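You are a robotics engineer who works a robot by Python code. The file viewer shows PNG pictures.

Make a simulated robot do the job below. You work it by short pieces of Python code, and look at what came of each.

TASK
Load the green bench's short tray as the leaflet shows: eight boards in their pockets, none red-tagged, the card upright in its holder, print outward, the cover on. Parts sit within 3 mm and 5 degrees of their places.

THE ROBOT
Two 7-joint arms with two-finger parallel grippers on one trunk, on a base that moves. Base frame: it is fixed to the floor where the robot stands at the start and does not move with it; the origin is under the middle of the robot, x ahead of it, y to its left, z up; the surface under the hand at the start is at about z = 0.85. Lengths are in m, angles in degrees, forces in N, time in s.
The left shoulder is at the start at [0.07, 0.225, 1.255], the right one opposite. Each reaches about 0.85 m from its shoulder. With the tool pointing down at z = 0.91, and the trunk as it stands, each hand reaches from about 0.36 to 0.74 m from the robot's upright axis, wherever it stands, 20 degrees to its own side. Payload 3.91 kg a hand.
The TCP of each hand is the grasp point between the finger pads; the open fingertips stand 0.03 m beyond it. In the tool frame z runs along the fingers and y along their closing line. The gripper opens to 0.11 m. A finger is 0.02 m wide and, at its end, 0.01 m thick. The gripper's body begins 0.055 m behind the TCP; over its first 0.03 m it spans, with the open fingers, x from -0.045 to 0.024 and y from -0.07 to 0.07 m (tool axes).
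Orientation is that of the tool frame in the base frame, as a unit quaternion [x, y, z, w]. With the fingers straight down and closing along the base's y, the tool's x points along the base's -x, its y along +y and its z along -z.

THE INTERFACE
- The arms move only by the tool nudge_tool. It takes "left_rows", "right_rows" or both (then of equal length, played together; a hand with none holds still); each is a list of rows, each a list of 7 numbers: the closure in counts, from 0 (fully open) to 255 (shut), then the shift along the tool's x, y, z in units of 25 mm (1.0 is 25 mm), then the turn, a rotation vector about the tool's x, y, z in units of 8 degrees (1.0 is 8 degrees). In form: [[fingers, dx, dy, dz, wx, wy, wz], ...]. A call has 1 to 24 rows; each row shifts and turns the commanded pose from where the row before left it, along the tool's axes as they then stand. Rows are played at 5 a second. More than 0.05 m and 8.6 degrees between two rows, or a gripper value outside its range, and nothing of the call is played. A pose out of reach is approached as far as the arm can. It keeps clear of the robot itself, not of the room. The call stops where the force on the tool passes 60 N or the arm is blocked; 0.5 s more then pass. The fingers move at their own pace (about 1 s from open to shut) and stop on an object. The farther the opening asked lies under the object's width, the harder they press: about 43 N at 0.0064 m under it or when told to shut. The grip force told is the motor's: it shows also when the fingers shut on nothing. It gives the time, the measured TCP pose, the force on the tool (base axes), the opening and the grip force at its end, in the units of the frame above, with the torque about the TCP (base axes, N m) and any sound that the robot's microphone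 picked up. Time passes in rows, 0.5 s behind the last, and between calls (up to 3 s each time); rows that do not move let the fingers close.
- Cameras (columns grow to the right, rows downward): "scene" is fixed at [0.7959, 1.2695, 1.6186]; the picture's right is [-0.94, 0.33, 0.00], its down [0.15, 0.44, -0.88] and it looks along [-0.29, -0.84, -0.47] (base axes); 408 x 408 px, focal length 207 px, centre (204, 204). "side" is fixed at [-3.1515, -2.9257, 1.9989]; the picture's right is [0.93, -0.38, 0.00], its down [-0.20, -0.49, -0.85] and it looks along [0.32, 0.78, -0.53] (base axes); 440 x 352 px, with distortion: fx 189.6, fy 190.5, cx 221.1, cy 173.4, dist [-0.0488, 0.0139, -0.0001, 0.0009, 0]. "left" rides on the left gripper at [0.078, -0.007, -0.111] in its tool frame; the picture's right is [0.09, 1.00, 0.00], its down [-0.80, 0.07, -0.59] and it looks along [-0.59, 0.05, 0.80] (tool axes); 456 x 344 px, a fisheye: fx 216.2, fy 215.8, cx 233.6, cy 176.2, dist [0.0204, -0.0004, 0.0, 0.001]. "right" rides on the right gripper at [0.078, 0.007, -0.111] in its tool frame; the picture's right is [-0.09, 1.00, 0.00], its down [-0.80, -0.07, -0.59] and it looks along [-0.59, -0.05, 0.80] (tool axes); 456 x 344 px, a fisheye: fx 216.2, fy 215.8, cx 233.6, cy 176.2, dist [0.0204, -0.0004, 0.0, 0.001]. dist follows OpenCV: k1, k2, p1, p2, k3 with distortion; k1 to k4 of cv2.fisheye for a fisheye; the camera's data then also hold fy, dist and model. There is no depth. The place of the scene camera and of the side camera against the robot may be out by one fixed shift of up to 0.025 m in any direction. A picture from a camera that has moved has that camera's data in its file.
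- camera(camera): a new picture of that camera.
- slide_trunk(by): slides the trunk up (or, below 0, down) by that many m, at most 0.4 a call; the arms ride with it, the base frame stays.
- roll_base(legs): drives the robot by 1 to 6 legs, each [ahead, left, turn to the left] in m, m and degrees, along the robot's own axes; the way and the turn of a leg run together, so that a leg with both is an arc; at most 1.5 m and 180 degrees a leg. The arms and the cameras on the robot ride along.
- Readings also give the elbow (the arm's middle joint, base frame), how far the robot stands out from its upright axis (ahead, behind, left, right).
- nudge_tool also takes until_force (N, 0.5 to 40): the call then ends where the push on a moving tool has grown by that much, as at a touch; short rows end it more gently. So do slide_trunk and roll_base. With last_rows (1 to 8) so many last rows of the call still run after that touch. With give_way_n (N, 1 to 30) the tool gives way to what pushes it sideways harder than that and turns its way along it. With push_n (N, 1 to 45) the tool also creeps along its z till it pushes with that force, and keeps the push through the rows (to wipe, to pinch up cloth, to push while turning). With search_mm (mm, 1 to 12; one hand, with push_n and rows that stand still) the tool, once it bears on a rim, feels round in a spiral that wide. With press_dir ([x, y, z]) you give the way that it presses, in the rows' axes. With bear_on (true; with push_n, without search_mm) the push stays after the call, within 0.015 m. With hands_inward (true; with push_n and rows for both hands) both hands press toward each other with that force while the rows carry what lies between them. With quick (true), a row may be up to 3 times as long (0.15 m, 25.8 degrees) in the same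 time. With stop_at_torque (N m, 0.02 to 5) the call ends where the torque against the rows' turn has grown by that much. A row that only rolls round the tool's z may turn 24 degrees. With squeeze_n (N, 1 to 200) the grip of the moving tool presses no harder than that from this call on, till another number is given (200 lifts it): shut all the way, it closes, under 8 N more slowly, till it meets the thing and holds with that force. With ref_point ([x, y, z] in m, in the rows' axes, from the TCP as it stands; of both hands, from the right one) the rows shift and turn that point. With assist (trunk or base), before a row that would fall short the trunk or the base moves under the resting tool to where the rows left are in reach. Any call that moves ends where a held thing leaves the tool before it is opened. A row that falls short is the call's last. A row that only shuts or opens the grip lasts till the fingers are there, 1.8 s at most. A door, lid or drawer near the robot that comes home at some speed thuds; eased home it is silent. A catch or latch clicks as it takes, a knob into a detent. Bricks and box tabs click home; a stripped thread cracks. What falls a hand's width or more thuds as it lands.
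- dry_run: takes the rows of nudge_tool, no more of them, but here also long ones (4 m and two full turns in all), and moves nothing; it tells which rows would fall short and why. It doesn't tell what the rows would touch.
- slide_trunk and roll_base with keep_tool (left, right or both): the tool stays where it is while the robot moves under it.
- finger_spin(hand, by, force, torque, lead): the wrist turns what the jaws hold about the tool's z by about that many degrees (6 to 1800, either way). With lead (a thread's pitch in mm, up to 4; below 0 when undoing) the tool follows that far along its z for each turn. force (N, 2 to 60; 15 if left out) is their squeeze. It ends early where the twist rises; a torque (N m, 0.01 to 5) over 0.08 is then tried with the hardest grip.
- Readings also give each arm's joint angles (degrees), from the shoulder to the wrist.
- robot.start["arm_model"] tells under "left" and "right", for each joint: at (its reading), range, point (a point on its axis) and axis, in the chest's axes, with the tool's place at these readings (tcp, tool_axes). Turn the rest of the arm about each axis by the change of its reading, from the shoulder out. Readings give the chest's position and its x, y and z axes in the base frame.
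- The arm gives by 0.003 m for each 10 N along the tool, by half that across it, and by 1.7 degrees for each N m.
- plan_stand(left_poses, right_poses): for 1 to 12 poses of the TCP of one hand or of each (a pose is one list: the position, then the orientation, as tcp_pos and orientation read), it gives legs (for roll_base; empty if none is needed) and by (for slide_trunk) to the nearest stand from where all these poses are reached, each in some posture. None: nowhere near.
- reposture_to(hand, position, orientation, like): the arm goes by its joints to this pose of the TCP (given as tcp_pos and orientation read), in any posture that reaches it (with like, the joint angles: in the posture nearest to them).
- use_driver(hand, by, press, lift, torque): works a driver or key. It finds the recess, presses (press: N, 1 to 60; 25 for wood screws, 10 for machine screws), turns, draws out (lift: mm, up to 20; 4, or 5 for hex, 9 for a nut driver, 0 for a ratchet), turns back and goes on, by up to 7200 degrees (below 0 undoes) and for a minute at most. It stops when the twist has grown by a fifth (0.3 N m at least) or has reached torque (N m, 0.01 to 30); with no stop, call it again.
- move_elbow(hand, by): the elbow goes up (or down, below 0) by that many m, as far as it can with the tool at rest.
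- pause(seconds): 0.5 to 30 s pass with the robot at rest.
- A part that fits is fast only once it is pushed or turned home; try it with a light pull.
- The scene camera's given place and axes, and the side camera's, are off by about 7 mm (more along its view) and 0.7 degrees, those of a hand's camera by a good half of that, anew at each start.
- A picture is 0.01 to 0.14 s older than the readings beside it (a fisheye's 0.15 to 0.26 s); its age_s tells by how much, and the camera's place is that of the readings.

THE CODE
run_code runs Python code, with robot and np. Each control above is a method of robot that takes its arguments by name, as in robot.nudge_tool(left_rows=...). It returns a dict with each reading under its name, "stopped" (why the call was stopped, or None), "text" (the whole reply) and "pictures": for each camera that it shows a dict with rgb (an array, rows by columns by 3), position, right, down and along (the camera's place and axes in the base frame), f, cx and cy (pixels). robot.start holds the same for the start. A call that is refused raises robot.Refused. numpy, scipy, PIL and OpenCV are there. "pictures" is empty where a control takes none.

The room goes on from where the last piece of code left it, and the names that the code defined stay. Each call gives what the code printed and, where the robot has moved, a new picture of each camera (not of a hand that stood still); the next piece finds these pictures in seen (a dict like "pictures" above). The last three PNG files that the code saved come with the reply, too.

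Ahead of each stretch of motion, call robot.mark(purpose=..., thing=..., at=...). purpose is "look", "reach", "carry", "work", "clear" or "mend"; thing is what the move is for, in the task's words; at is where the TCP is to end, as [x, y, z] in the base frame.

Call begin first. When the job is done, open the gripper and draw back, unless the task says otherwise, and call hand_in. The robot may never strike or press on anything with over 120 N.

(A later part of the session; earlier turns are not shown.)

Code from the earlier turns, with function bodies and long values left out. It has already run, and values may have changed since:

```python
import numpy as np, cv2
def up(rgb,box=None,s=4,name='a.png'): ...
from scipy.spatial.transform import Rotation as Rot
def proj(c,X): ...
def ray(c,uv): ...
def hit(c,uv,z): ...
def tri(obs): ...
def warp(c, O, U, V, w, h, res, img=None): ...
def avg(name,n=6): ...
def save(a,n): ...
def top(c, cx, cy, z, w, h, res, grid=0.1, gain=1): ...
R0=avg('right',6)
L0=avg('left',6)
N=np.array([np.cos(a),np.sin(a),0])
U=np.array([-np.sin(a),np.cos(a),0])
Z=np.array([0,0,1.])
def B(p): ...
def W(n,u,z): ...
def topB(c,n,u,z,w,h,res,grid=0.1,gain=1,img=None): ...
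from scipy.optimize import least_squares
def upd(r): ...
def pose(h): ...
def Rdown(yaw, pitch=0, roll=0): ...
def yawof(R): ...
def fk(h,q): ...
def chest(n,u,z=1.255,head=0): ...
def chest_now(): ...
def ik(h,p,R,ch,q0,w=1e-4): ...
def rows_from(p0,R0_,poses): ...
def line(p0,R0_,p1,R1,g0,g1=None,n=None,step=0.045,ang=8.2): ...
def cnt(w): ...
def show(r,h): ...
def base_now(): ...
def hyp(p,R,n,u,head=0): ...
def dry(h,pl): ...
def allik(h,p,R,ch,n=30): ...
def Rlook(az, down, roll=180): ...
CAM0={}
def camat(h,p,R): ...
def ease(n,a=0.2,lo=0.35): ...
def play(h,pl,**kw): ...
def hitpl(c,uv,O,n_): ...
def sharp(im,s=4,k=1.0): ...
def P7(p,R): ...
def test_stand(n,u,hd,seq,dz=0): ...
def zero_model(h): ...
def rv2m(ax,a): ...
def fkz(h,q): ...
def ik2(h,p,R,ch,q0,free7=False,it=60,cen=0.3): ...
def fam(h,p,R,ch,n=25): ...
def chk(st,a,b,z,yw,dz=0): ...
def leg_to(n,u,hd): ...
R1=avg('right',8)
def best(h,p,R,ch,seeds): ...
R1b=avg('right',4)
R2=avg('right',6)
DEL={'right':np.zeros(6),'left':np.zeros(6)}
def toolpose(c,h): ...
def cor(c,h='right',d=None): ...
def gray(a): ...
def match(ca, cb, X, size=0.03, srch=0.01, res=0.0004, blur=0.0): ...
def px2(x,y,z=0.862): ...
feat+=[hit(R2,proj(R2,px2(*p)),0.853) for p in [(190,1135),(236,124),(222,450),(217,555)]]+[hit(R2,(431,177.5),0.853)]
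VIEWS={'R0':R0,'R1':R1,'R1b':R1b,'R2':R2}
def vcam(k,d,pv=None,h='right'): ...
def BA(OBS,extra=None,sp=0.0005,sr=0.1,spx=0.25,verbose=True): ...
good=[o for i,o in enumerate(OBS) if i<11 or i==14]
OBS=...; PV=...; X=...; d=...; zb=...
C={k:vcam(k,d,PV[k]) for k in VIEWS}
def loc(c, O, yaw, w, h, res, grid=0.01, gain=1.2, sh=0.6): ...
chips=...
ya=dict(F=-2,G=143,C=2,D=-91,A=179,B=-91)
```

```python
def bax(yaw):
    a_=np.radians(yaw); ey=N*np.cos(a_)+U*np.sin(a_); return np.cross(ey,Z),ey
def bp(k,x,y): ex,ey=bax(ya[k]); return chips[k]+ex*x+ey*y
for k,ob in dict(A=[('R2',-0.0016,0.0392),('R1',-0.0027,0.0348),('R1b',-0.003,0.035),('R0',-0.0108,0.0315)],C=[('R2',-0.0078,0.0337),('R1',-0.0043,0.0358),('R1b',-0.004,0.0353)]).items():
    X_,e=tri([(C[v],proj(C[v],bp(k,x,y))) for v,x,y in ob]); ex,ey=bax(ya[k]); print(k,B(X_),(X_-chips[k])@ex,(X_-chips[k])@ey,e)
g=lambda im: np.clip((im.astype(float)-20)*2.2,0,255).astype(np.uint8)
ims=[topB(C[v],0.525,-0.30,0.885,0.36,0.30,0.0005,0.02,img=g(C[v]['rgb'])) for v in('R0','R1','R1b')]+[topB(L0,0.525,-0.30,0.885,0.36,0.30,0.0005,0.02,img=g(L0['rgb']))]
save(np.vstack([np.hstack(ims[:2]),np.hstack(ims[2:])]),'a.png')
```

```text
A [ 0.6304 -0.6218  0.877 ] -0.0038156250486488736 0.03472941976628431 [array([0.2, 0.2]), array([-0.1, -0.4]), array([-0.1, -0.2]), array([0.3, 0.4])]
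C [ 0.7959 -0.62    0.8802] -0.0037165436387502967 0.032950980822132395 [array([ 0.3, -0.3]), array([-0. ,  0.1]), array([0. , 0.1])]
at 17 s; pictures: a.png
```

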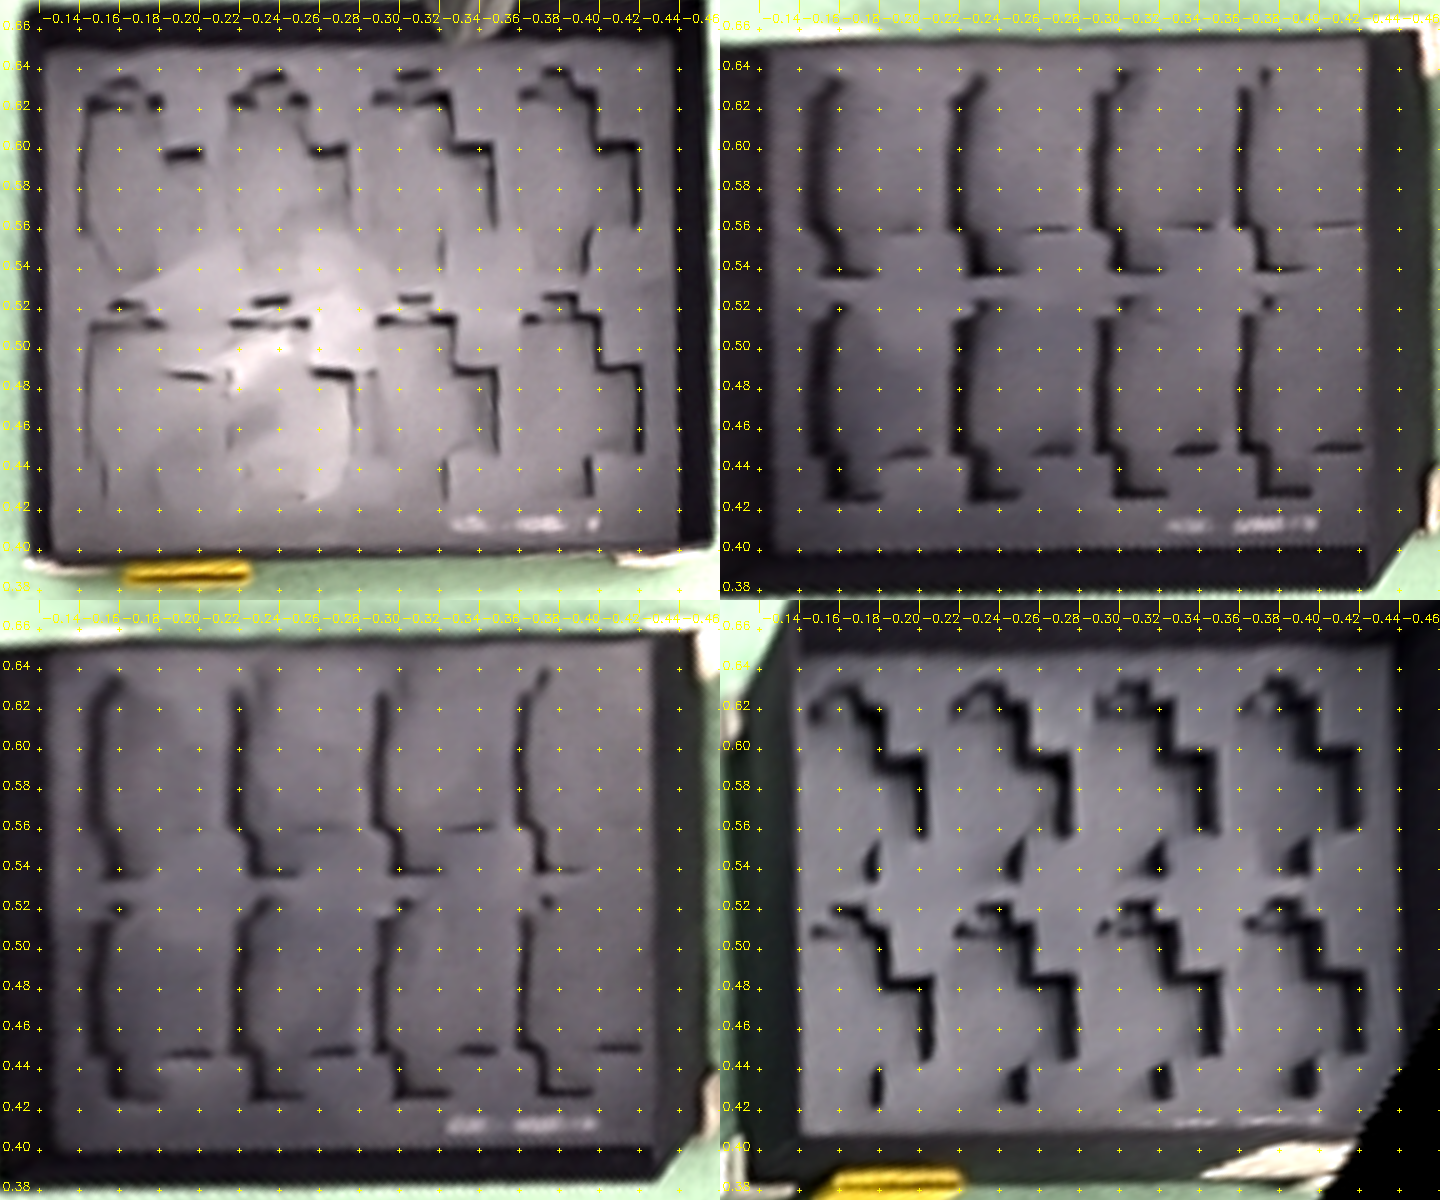

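```python
def go(h,p,R,g,check=True,step=0.045,n=None,**kw):
    p0,R0_=pose(h); pl=line(p0,R0_,p,R,g,n=n,step=step)
    if check:
        t=dry(h,pl)
        if 'every row' not in t: print('NOT MOVED',t); return None
    return play(h,pl,**kw)
tgt=W(0.7962,-0.620,0.928); R=Rdown(94.2)
robot.mark(purpose='reach',thing='board',at=list(tgt))
r=go('right',tgt,R,cnt(0.030),n=5)
print(r['text'])
R3=avg('right',6); VIEWS['R3']=R3
up(R3['rgb'],(100,20,400,220),5,'a.png')
up(R2['rgb'],(100,110,400,220),5,'b.png')
```

```text
right t 18.5 B [ 0.7952 -0.6187  0.9274] yaw 94.29 z [-0.0014  0.0055 -1.    ] w 0.0302 gf 0.0 F [-0.4, 0.1, -0.2] q [35.3, 84.2, -62.9, 98.6, -63.2, -8.6, 50.8] stop None
time: 18.5
left_tcp_pos: [0.3173, -0.0546, 1.1768]
left_orientation: [0.951, 0.297, 0.085, -0.026]
left_wrist_force: [0.2, -1.6, 0.2]
left_moment: [-0.04, 0.02, 0.02]
left_width: 0.1102
left_grasp_force: 0.0
left_joint angles: [126.4, 65.3, -120.6, 100.5, -83.1, 7.2, -42.2]
left_elbow: [-0.0092, -0.0528, 1.4295]
right_tcp_pos: [0.4686, -0.892, 0.9274]
right_orientation: [-0.573, 0.82, 0.002, 0.002]
right_wrist_force: [-0.4, 0.1, -0.2]
right_moment: [0.0, 0.01, 0.01]
right_width: 0.0302
right_grasp_force: 0.0
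right_joint angles: [35.3, 84.2, -62.9, 98.6, -63.2, -8.6, 50.8]
right_elbow: [0.2519, -1.0331, 1.3208]
right joints allow a turn about the tool's z of: [120.0, -220.0]
trunk travel left (down, up): [-0.851, 0.089]
robot x, y, heading: [-0.0231, -0.5764, 19.8]
stands out: [0.575, 0.265, 0.564, 0.582]
chest position: [-0.0193, -0.5758, 1.3535]
chest axes: [[0.9417, 0.3364, -0.0033], [-0.3364, 0.9417, 0.0004], [0.0033, 0.0007, 1.0]]
at 18 s; pictures: scene, right, side, a.png, b.png
```

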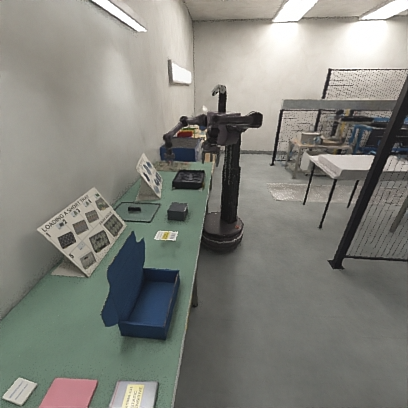

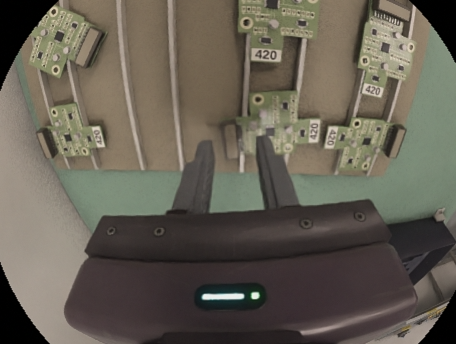

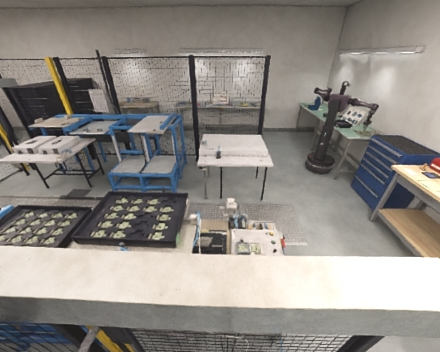

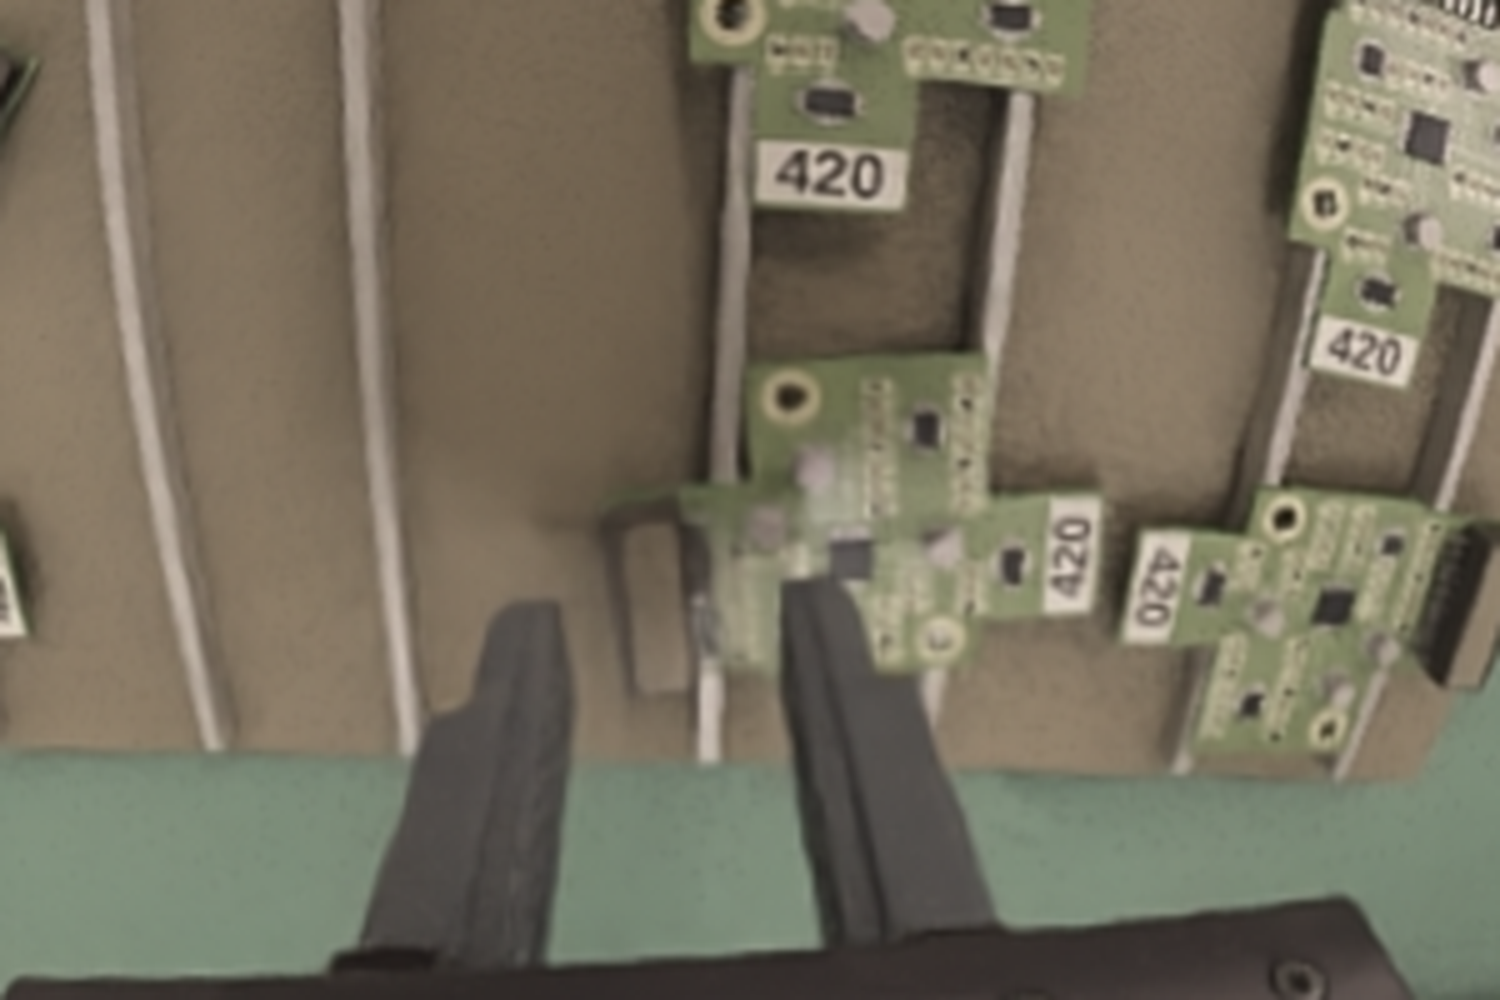

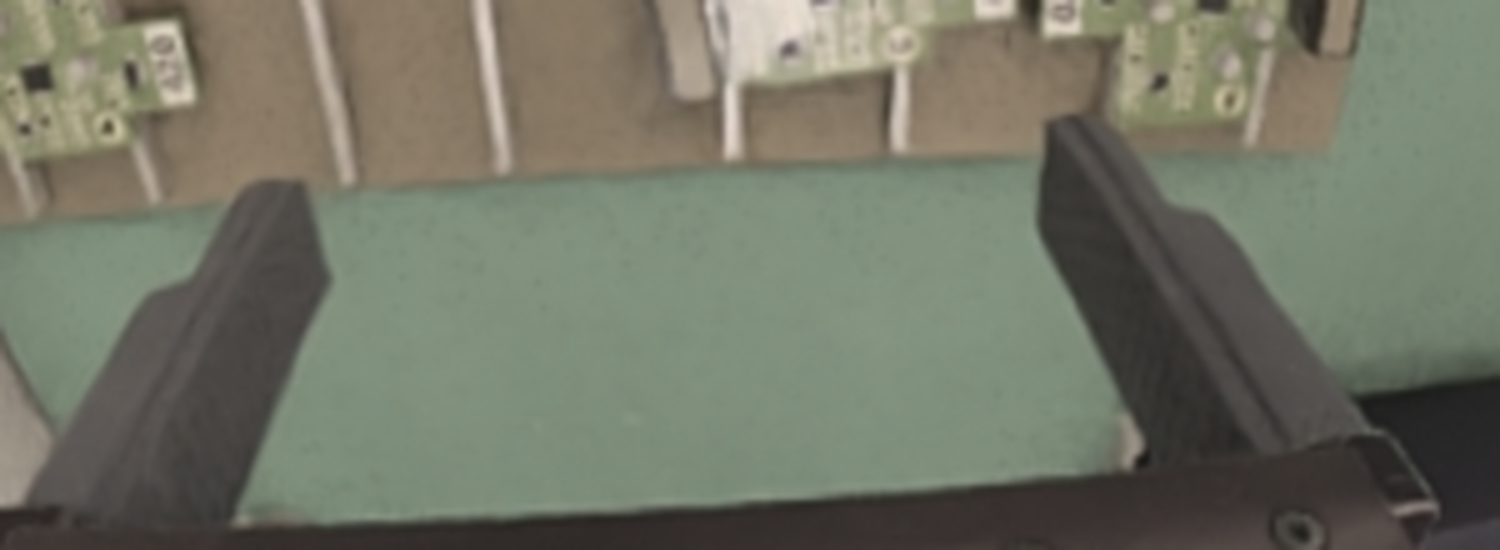

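```python
def pp(x,y,x0,y0,s): return np.array([x0+x/s-.5,y0+y/s-.5])
FING=[(0.11,-1,1,pp(302,181,100,110,5)),(0.11,-1,-1,pp(330,277,100,110,5)),(0.11,1,1,pp(1048,120,100,110,5)),(0.11,1,-1,pp(1037,217,100,110,5)),
      (0.0302,-1,1,pp(558,601,100,20,5)),(0.0302,-1,-1,pp(575,695,100,20,5)),(0.0302,1,1,pp(782,582,100,20,5)),(0.0302,1,-1,pp(781,680,100,20,5))]
def toolcam(d,h='right'):
    c=camat(h,np.zeros(3),Rot.identity()); c['_tp']=(np.zeros(3),Rot.identity()); return cor(c,h,d)
def ffing(d,a=0.01,zt=0.03,dl=0):
    c=toolcam(d); return np.concatenate([proj(c,np.array([sx*a,sy*(w/2+dl),zt]))-uv for w,sy,sx,uv in FING])
print(np.round(ffing(DEL['right']).reshape(-1,2),1))
s=least_squares(lambda x:np.r_[ffing(x[:6],x[6],0.03,x[7])/0.5,(x[:3]-DEL['right'][:3])/[0.002,0.002,0.004],(x[3:6]-DEL['right'][3:])/np.radians(0.2),x[7]/0.0005],np.r_[DEL['right'],0.01,0],x_scale=0.001)
print(np.round(s.x[:3]*1000,2),np.round(np.degrees(s.x[3:6]),2),s.x[6:],np.round(ffing(s.x[:6],s.x[6],0.03,s.x[7]),1))
FA=s.x[6];FD=s.x[7]
C['R3']=cor(R3)
pts3=[(0.955,-0.635),(0.928,-0.628),(0.739,-0.625),(0.745,-0.648),(0.775,-0.652),(0.7625,-0.715),(0.7682,-0.6915),(0.6735,-0.6168),(0.7005,-0.6204),(0.6624,-0.7052),(0.6716,-0.6725),(0.655,-0.595)]
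OBS=[o for i,o in enumerate(OBS) if i in(2,3) or i>=11]
for it in range(2):
    new=[]
    for a_,b_ in pts3:
        Xc=W(a_,b_,zb if it else 0.870); o=[('R3',proj(C['R3'],Xc))]
        for k in('R0','R1','R1b','R2'):
            uv,sc=match(C['R3'],C[k],Xc,0.024,0.005)
            if uv is not None and sc>0.8: o.append((k,uv))
        new.append(o)
    print([len(o) for o in new])
    d,PV,X=BA(new+OBS,extra=lambda d,X:ffing(d,FA,0.03,FD)/0.6); DEL['right']=d
    C={k:vcam(k,d,PV[k]) for k in VIEWS}; zb=np.median(X[:10,2])
OBS=new+OBS
print(B(X[:12]))
```

```text
[[ 1.4  1.5]
 [ 2.2  3.5]
 [-3.2  2.8]
 [-3.2  5.9]
 [ 0.9  2.5]
 [ 1.1  6.2]
 [-2.9  3.2]
 [-1.7  6.5]]
[-1.4   0.31  1.83] [ 0.01 -0.04  0.09] [0.00838167 0.00081683] [ 0.  -0.4 -0.  -1.3 -0.2 -0.2  0.1 -0.1  0.2  0.2 -0.   0.8 -0.6  0.4
  0.4  0.6]
[3, 5, 3, 2, 1, 5, 5, 5, 5, 3, 5, 1]
d mm [-1.61 -0.59  1.25] +- [0.46 0.35 0.57] deg [-0.28  0.14 -0.03] +- [0.1  0.11 0.12] rms px 0.13
R0 [ 0.11 -0.15  0.24] [-0.12 -0.04  0.04]
R1 [-0.53  1.08  0.43] [ 0.17  0.07 -0.06]
R1b [ 0.02 -0.26 -0.34] [-0.02  0.06  0.15]
R2 [ 0.29 -0.   -0.95] [ 0.03 -0.04  0.02]
R3 [ 0.1  -0.67  0.62] [-0.04 -0.03 -0.12]
[3, 5, 4, 2, 5, 5, 5, 5, 4, 5, 5, 1]
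d mm [-1.63 -0.52  1.24] +- [0.46 0.35 0.57] deg [-0.23  0.15 -0.07] +- [0.1  0.11 0.12] rms px 0.16
R0 [ 0.13 -0.13  0.21] [-0.1  -0.    0.06]
R1 [-0.45  1.17  0.5 ] [ 0.18  0.06 -0.05]
R1b [ 0.08 -0.25 -0.39] [-0.01  0.05  0.16]
R2 [ 0.23 -0.01 -0.94] [ 0.02 -0.06  0.02]
R3 [ 0.01 -0.78  0.62] [-0.05 -0.05 -0.14]
[[ 0.9551 -0.6354  0.8695]
 [ 0.9292 -0.6275  0.8678]
 [ 0.7392 -0.6254  0.8697]
 [ 0.745  -0.6483  0.8693]
 [ 0.7744 -0.6511  0.8648]
 [ 0.7627 -0.7151  0.8693]
 [ 0.7684 -0.6918  0.8704]
 [ 0.6738 -0.6172  0.8694]
 [ 0.7003 -0.6204  0.8687]
 [ 0.663  -0.7053  0.8696]
 [ 0.6721 -0.6727  0.8696]
 [ 0.9462 -0.7273  0.8711]]
at 18 s; pictures: none, as the robot has not moved
```

```python
C0={k:vcam(k,np.array([0.00279,0.00121,0.00017,*np.radians([0.15,0.07,-0.14])]),None) for k in VIEWS}
def conview(c,O,yaw,z):
    O=O.copy(); O[2]=z; return loc(c,O,yaw,0.06,0.04,0.00015,0.005,1.5,0.5)
rowsi=[]
for k,O,yw in [('C',W(0.7962,-0.620,0),4.2),('A',W(0.6325,-0.6218,0),180.2),('F',W(1.000,-0.629,0),-1),('B',W(0.667,-0.742,0),-92.4)]:
    rowsi.append(np.hstack([conview(C[v],O,yw,0.880) for v in('R3','R2','R1','R0')]))
save(np.vstack(rowsi),'a.png')
print({k:B(C[k]['position']) for k in C})
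```

```text
{'R0': array([ 0.389 , -0.2592,  1.3041]), 'R1': array([ 0.6713, -0.6491,  1.3042]), 'R1b': array([ 0.6708, -0.6468,  1.4047]), 'R2': array([ 0.7916, -0.7011,  1.109 ]), 'R3': array([ 0.7938, -0.6974,  1.0365])}
at 18 s; pictures: a.png
```

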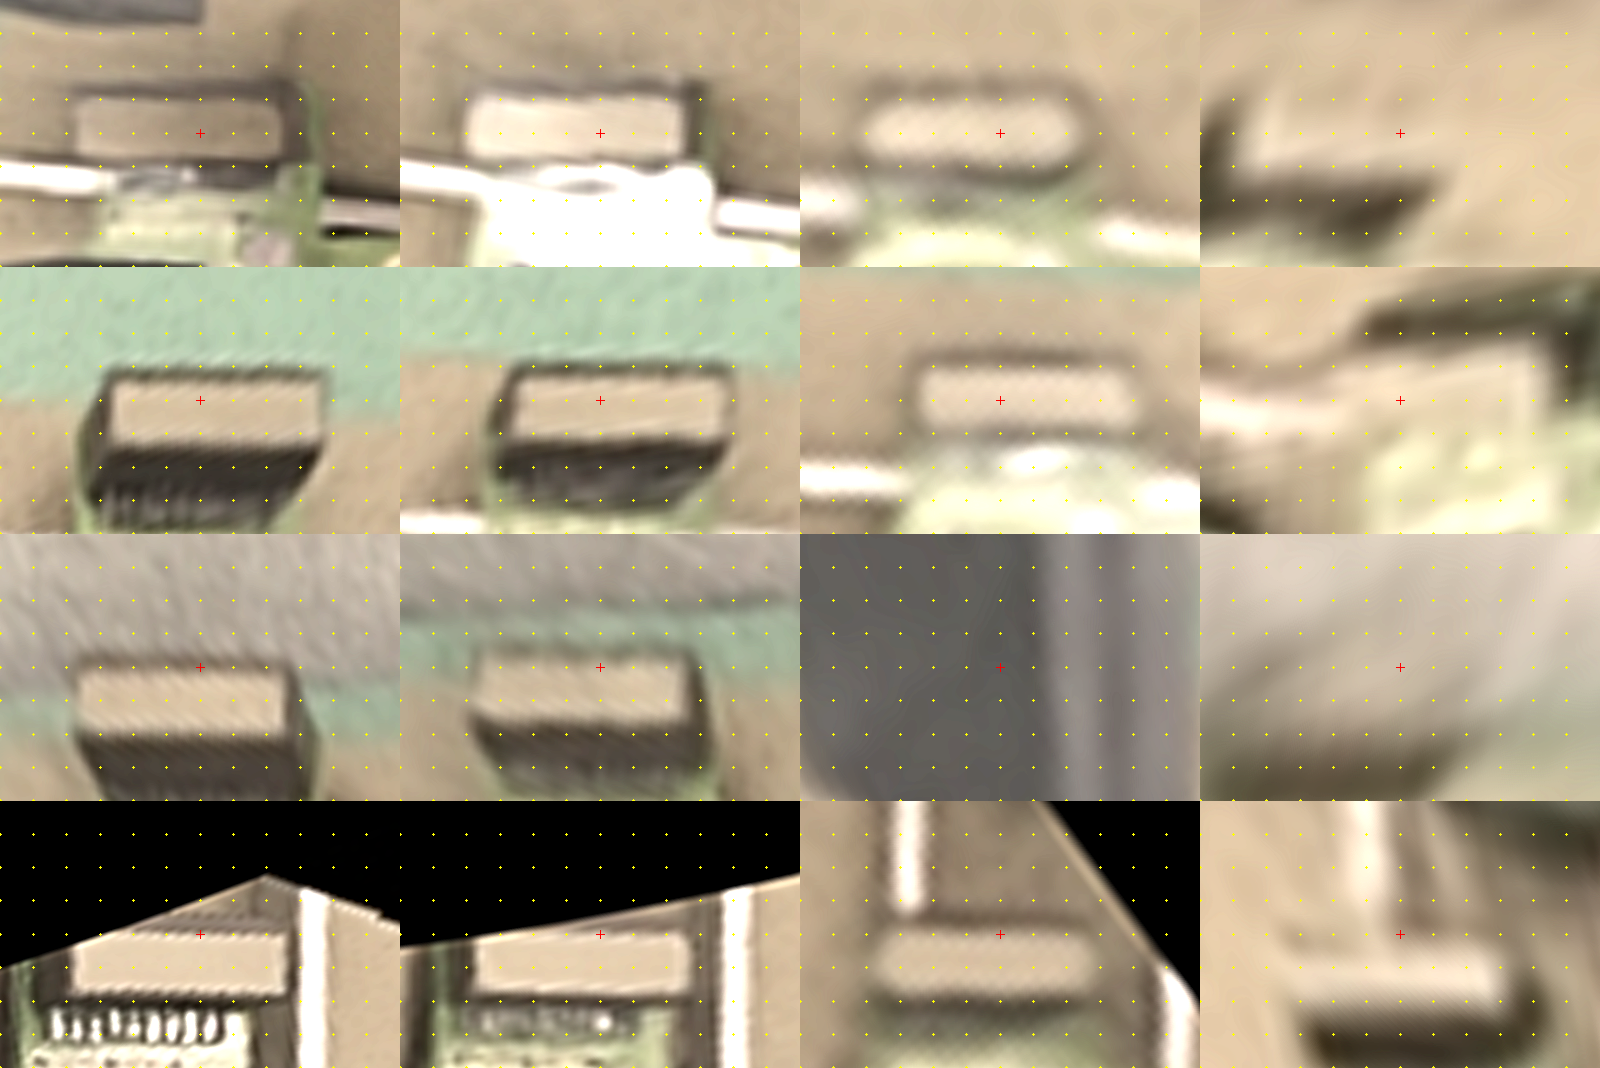

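```python
def tp_of(k):
    p,R=VIEWS[k]['_tp']; pv=PV[k]; return p+pv[:3],Rot.from_rotvec(pv[3:])*R
def relto(pv_,Rv,p,R,h='right'):
    # target given in the frame in which the tool is at (pv_,Rv) -> frame of the readings
    p0,R0_=pose(h); T=R0_*Rv.inv(); return p0+T.apply(p-pv_),T*R
ex,ey=bax(4.2); O=W(0.7962,-0.620,0.880)+ex*(-0.0032)+ey*0.0007
con=hit(C['R3'],proj(C['R3'],O),0.8775); print(B(con))
g_=con-ex*0.0005; g_[2]=0.9018
pv_,Rv=tp_of('R3'); print(B(pv_),yawof(Rv))
p,R=relto(pv_,Rv,g_,Rdown(94.2))
robot.mark(purpose='reach',thing='board',at=list(p))
p0,R0_=pose('right'); pm=p+Z*0.012
pl=line(p0,R0_,pm,R,cnt(0.019),n=2)+line(pm,R,p,R,cnt(0.019),n=2)
r=play('right',pl,until_force=4)
R4=avg('right',3)
up(R4['rgb'],(170,70,340,200),8,'a.png')
```

```text
[ 0.7967 -0.6155  0.8775]
[ 0.794  -0.6198  0.926 ] 94.19528272049115
right t 20.0 B [ 0.7985 -0.6139  0.9029] yaw 94.29 z [-0.0041  0.0048 -1.    ] w 0.0196 gf 0.0 F [0.4, 0.4, -0.1] q [34.3, 80.6, -63.6, 94.4, -61.4, -9.7, 49.0] stop None
at 20 s; pictures: scene, right, side, a.png
```

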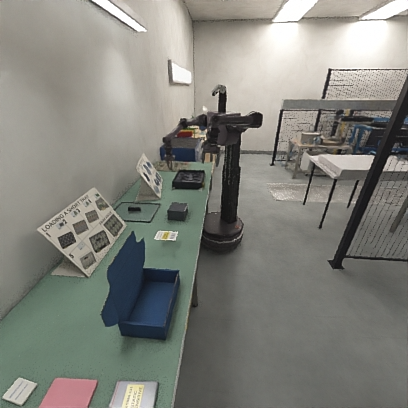

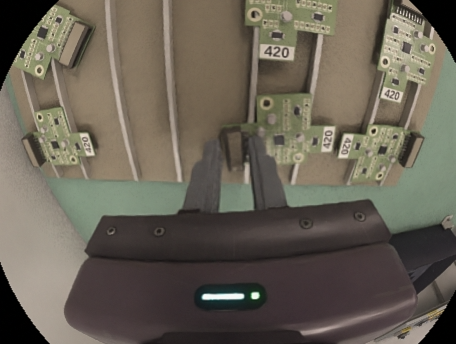

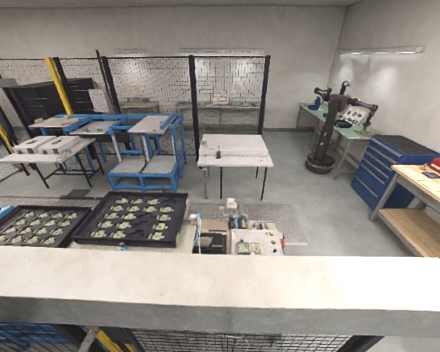

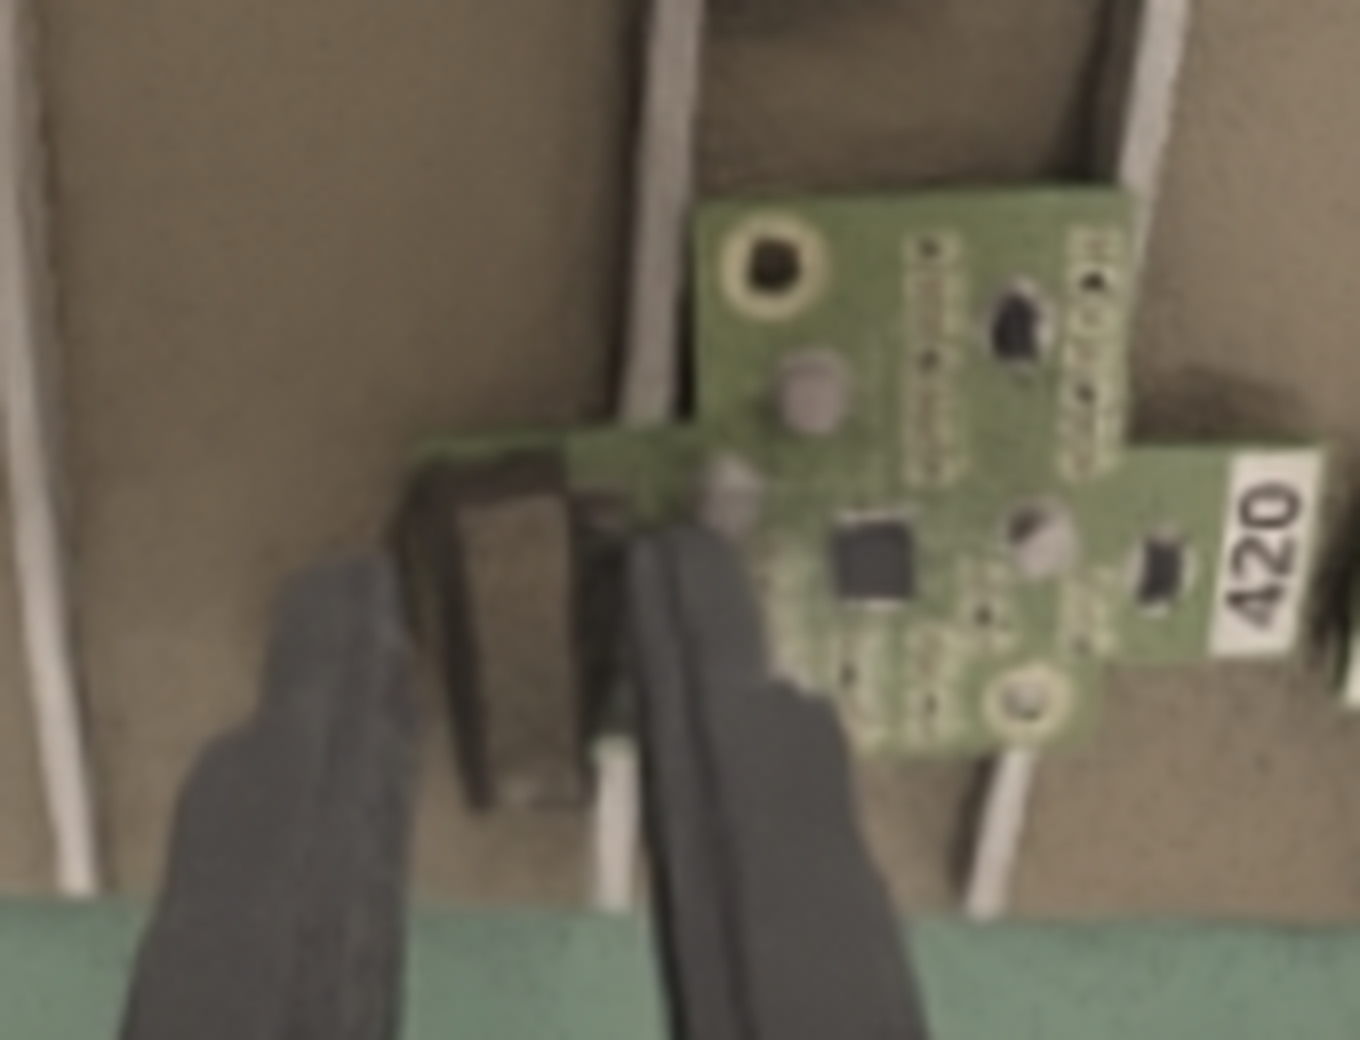

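```python
from scipy.interpolate import make_interp_spline
def curve(p0,R0_,vias,p1,R1,g,rv=None,rs=(0.15,0.85),step=0.042,ang=8.0,rad=0.03,nmin=1,roll_ok=False):
    # polyline with rounded corners, sampled with eased speed; the turn is spread over the part rs of the way
    P_=[p0]+list(vias)+[p1]; pts=[P_[0]]
    for i in range(1,len(P_)-1):
        a_,b_,c_=P_[i-1],P_[i],P_[i+1]; l1=np.linalg.norm(b_-a_); l2=np.linalg.norm(c_-b_)
        r1=min(rad,l1*(0.6 if i==1 else .5)); r2=min(rad,l2*(0.6 if i==len(P_)-2 else .5))
        s_=b_+(a_-b_)*r1/l1; e_=b_+(c_-b_)*r2/l2
        for t in np.linspace(0,1,12): pts.append((1-t)**2*s_+2*t*(1-t)*b_+t*t*e_)
    pts.append(P_[-1]); pts=np.array(pts); L=np.r_[0,np.cumsum(np.linalg.norm(np.diff(pts,axis=0),axis=1))]
    ss=np.linspace(0,1,600); PP=np.stack([np.interp(ss*L[-1],L,pts[:,i]) for i in range(3)],1)
    x=np.clip((ss-rs[0])/(rs[1]-rs[0]),0,1); fr=0.5*x+0.5*x*x*(3-2*x)
    if rv is None: yw=0; Rrest=(R0_.inv()*R1).as_rotvec()
    else: yw=rv; Rrest=((Rot.from_euler('z',yw,degrees=True)*R0_).inv()*R1).as_rotvec()
    A=np.hypot(yw,np.degrees(np.linalg.norm(Rrest)))
    cost=np.r_[0,np.cumsum(np.maximum(np.linalg.norm(np.diff(PP,axis=0),axis=1)/step,np.diff(fr)*A/ang))]
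    n=max(nmin,int(np.ceil(cost[-1])))
    while np.diff(np.r_[0,ease(n,2.0/max(n,4))]).max()*cost[-1]>1: n+=1
    out=[]
    for s_ in ease(n,2.0/max(n,4)):
        t=np.interp(s_*cost[-1],cost,ss); f_=np.interp(t,ss,fr)
        out.append((np.array([np.interp(t,ss,PP[:,i]) for i in range(3)]),Rot.from_euler('z',yw*f_,degrees=True)*R0_*Rot.from_rotvec(Rrest*f_),g))
    return out
robot.mark(purpose='reach',thing='board',at=list(pose('right')[0]))
r=upd(robot.nudge_tool(right_rows=[[255,0,0,0,0,0,0]],squeeze_n=20)); show(r,'right')
R5=avg('right',3); VIEWS['R4']=R4
p0,R0_=pose('right')
tg=W(0.621,-0.3815,0.955); R=Rdown(90.8)
pl=curve(p0,R0_,[p0+Z*0.075,W(0.621,-0.3815,0.978)],tg,R,255)
print(len(pl),dry('right',pl))
up(R5['rgb'],(170,70,340,200),8,'a.png')
```

```text
right t 21.3 B [ 0.7983 -0.6143  0.9032] yaw 94.29 z [-7.0e-04  2.7e-03 -1.0e+00] w 0.0121 gf 16.1 F [0.6, 0.5, 1.8] q [34.2, 80.7, -63.6, 94.6, -61.2, -9.9, 49.0] stop None
11 every row is in reach
at 21 s; pictures: scene, right, side, a.png
```

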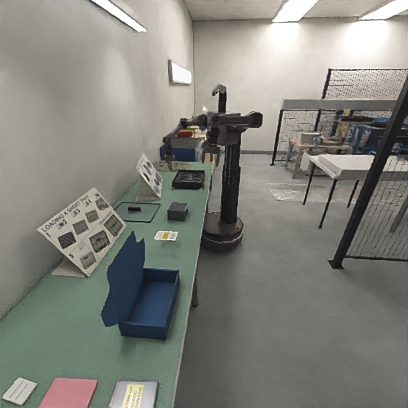

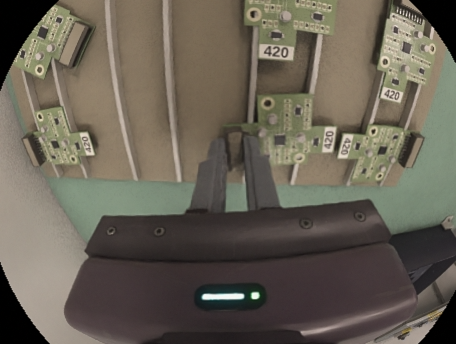

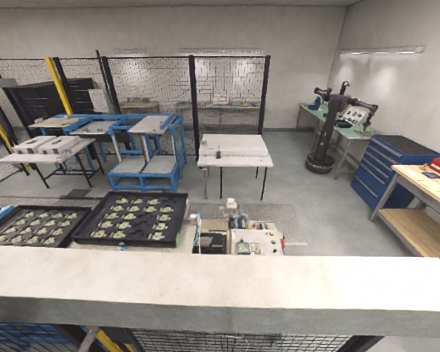

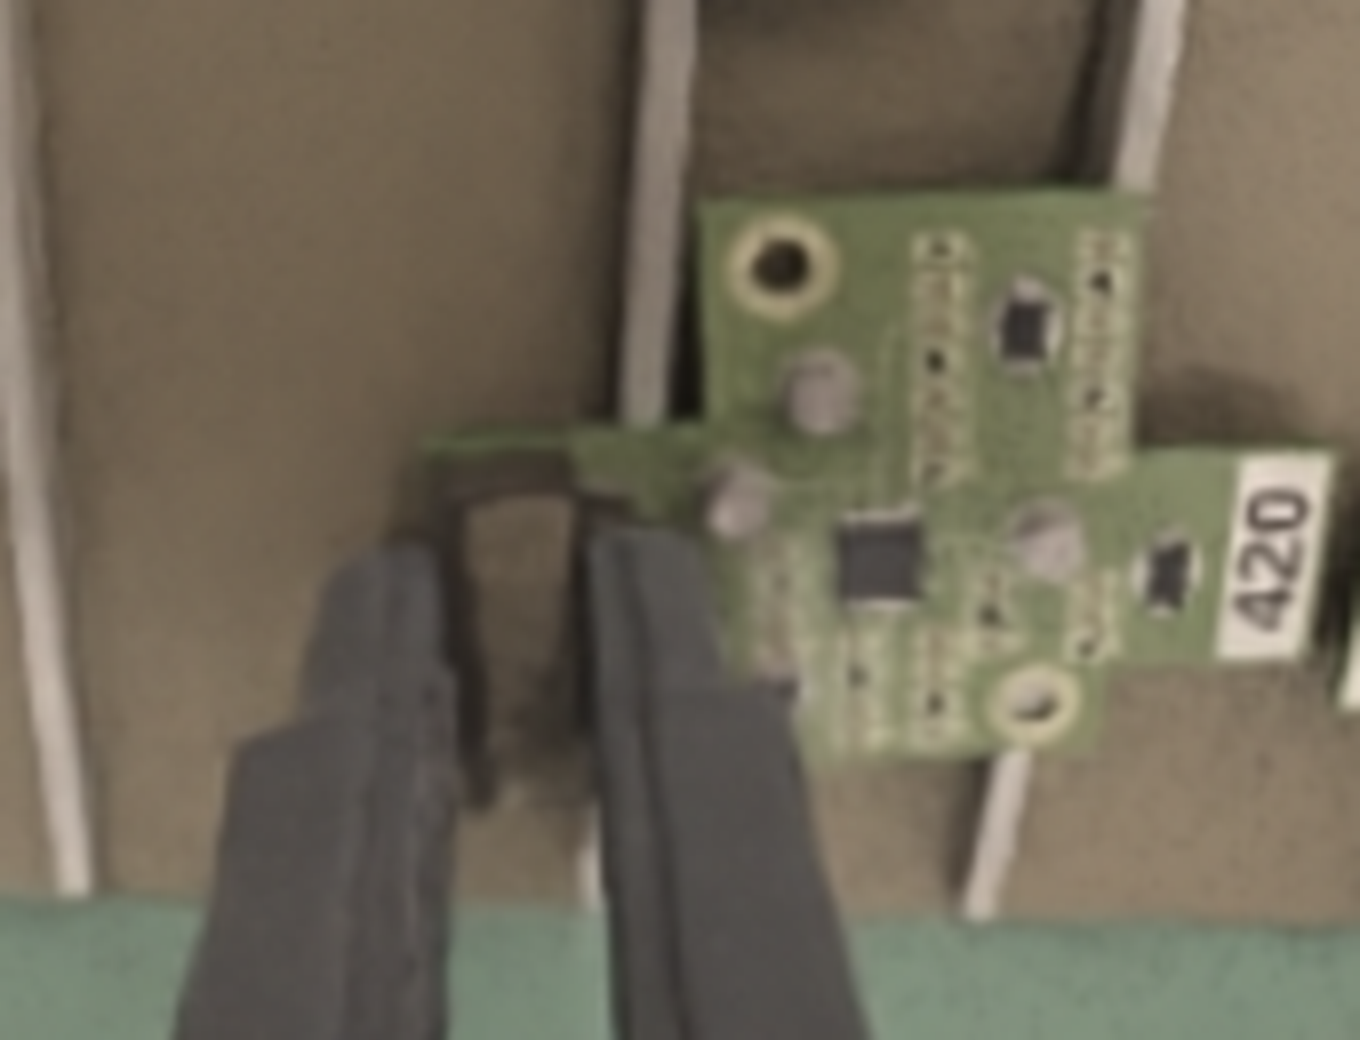

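```python
robot.mark(purpose='carry',thing='board',at=list(tg))
r=play('right',pl)
R6=avg('right',8); VIEWS['R6']=R6
up(g(R6['rgb']),(60,0,420,220),4,'a.png')
up(R6['rgb'],(170,70,340,200),8,'b.png')
```

```text
right t 24.6 B [ 0.6206 -0.3811  0.9552] yaw 90.73 z [ 0.0023 -0.0038 -1.    ] w 0.0121 gf 16.6 F [-0.3, 0.1, -1.2] q [78.2, 45.0, -102.3, 109.9, -73.3, -15.0, 107.1] stop None
at 25 s; pictures: scene, right, side, a.png, b.png
```

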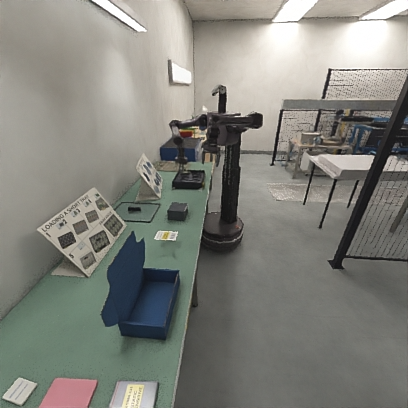

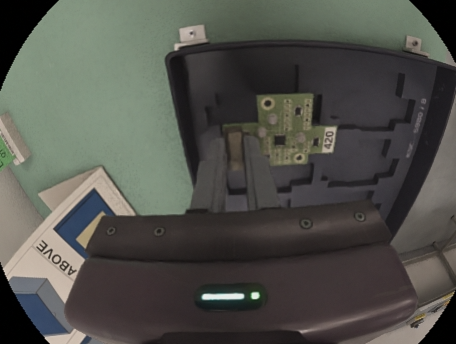

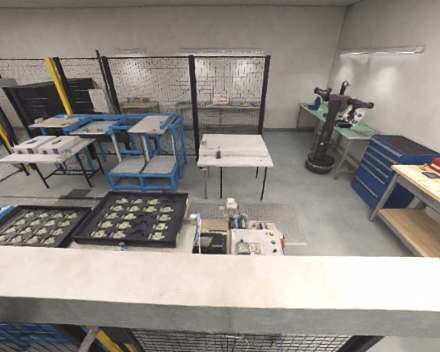

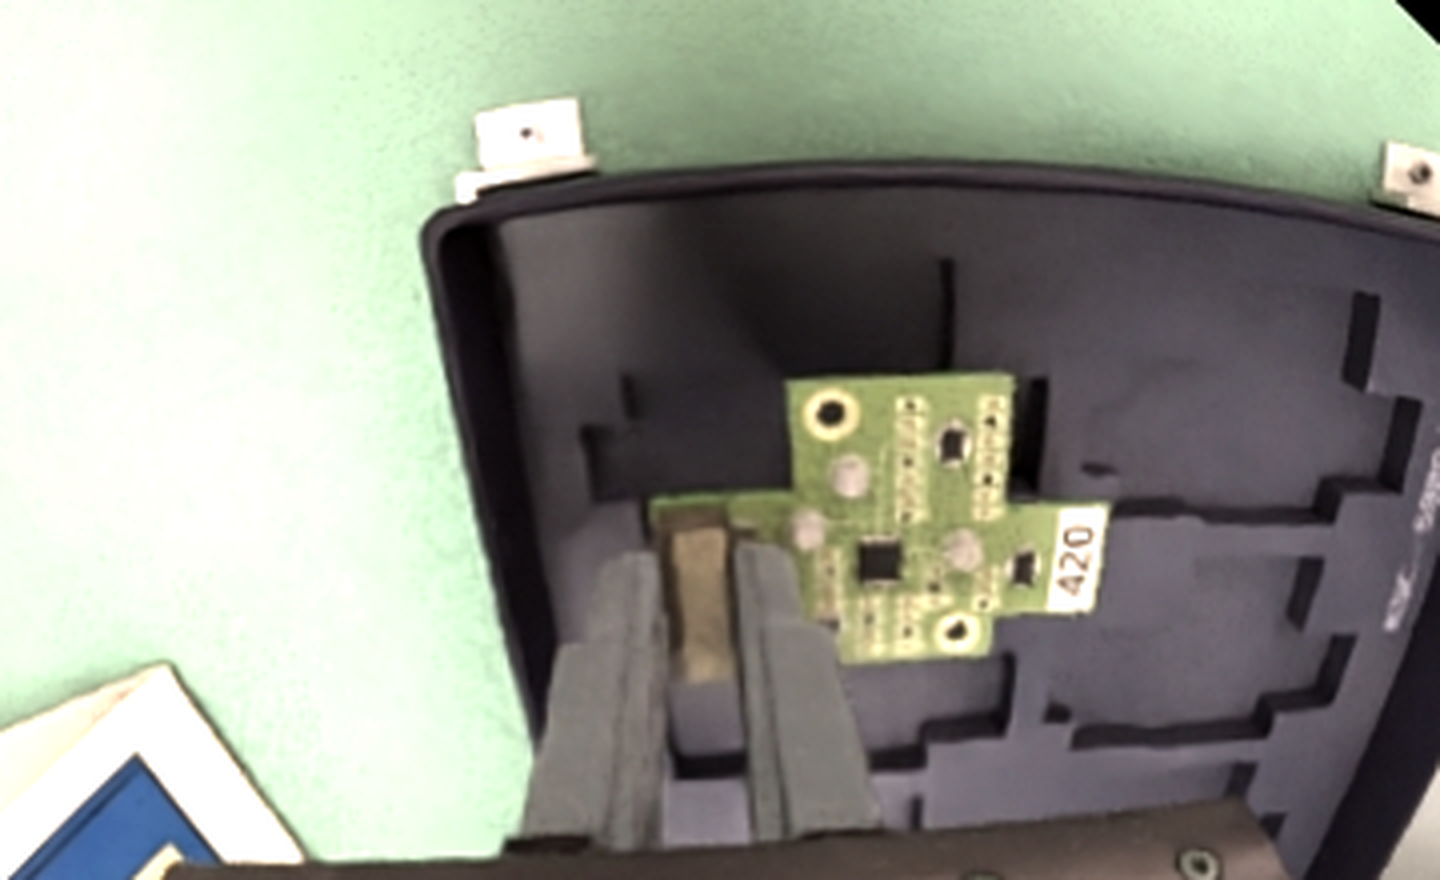

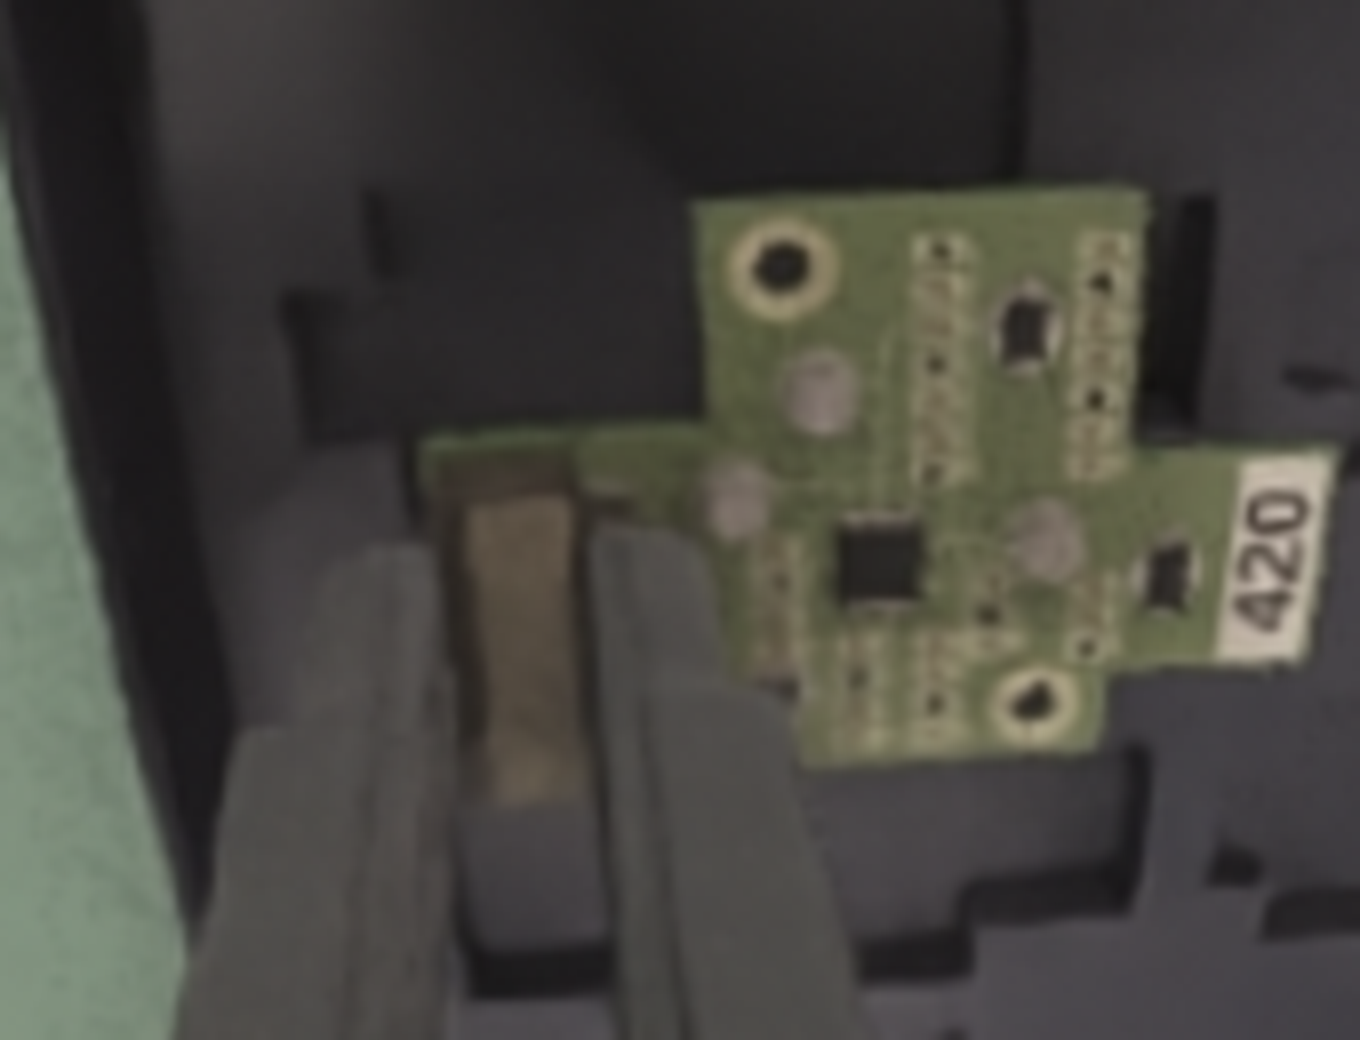

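```python
C['R6']=cor(R6)
def gam(im,lo=15,hi=110): return np.clip((im.astype(float)-lo)/(hi-lo),0,1)**0.8*255
a1=topB(C['R6'],0.53,-0.345,0.885,0.22,0.28,0.00022,0.01,img=gam(R6['rgb']).astype(np.uint8)); save(a1,'a.png')
tc=toolcam(DEL['right']); tc['rgb']=R6['rgb']
# in-hand view: up = -y tool (connector end), right = +x tool
def handview(rgb,zt=0.0323,sgn=1,res=0.0001,d=None):
    tc=toolcam(DEL['right'] if d is None else d); tc['rgb']=rgb
    im=np.ascontiguousarray(np.clip(sharp(warp(tc,[0.01*sgn,0.035*sgn,zt],[sgn,0,0],[0,sgn,0],0.09,0.11,res),10,0.6)*1.5,0,255).astype(np.uint8))
    for x in np.arange(-0.03,0.056,0.01):
        for y in np.arange(-0.01,0.09,0.01):
            cv2.drawMarker(im,(int(round((x+0.035)/res-.5)),int(round((y+0.02)/res-.5))),(255,0,0) if abs(x)+abs(y)<1e-6 else (255,255,0),0,7)
    return im
save(handview(R6['rgb']),'b.png')
```

```text
at 25 s; pictures: a.png, b.png
```

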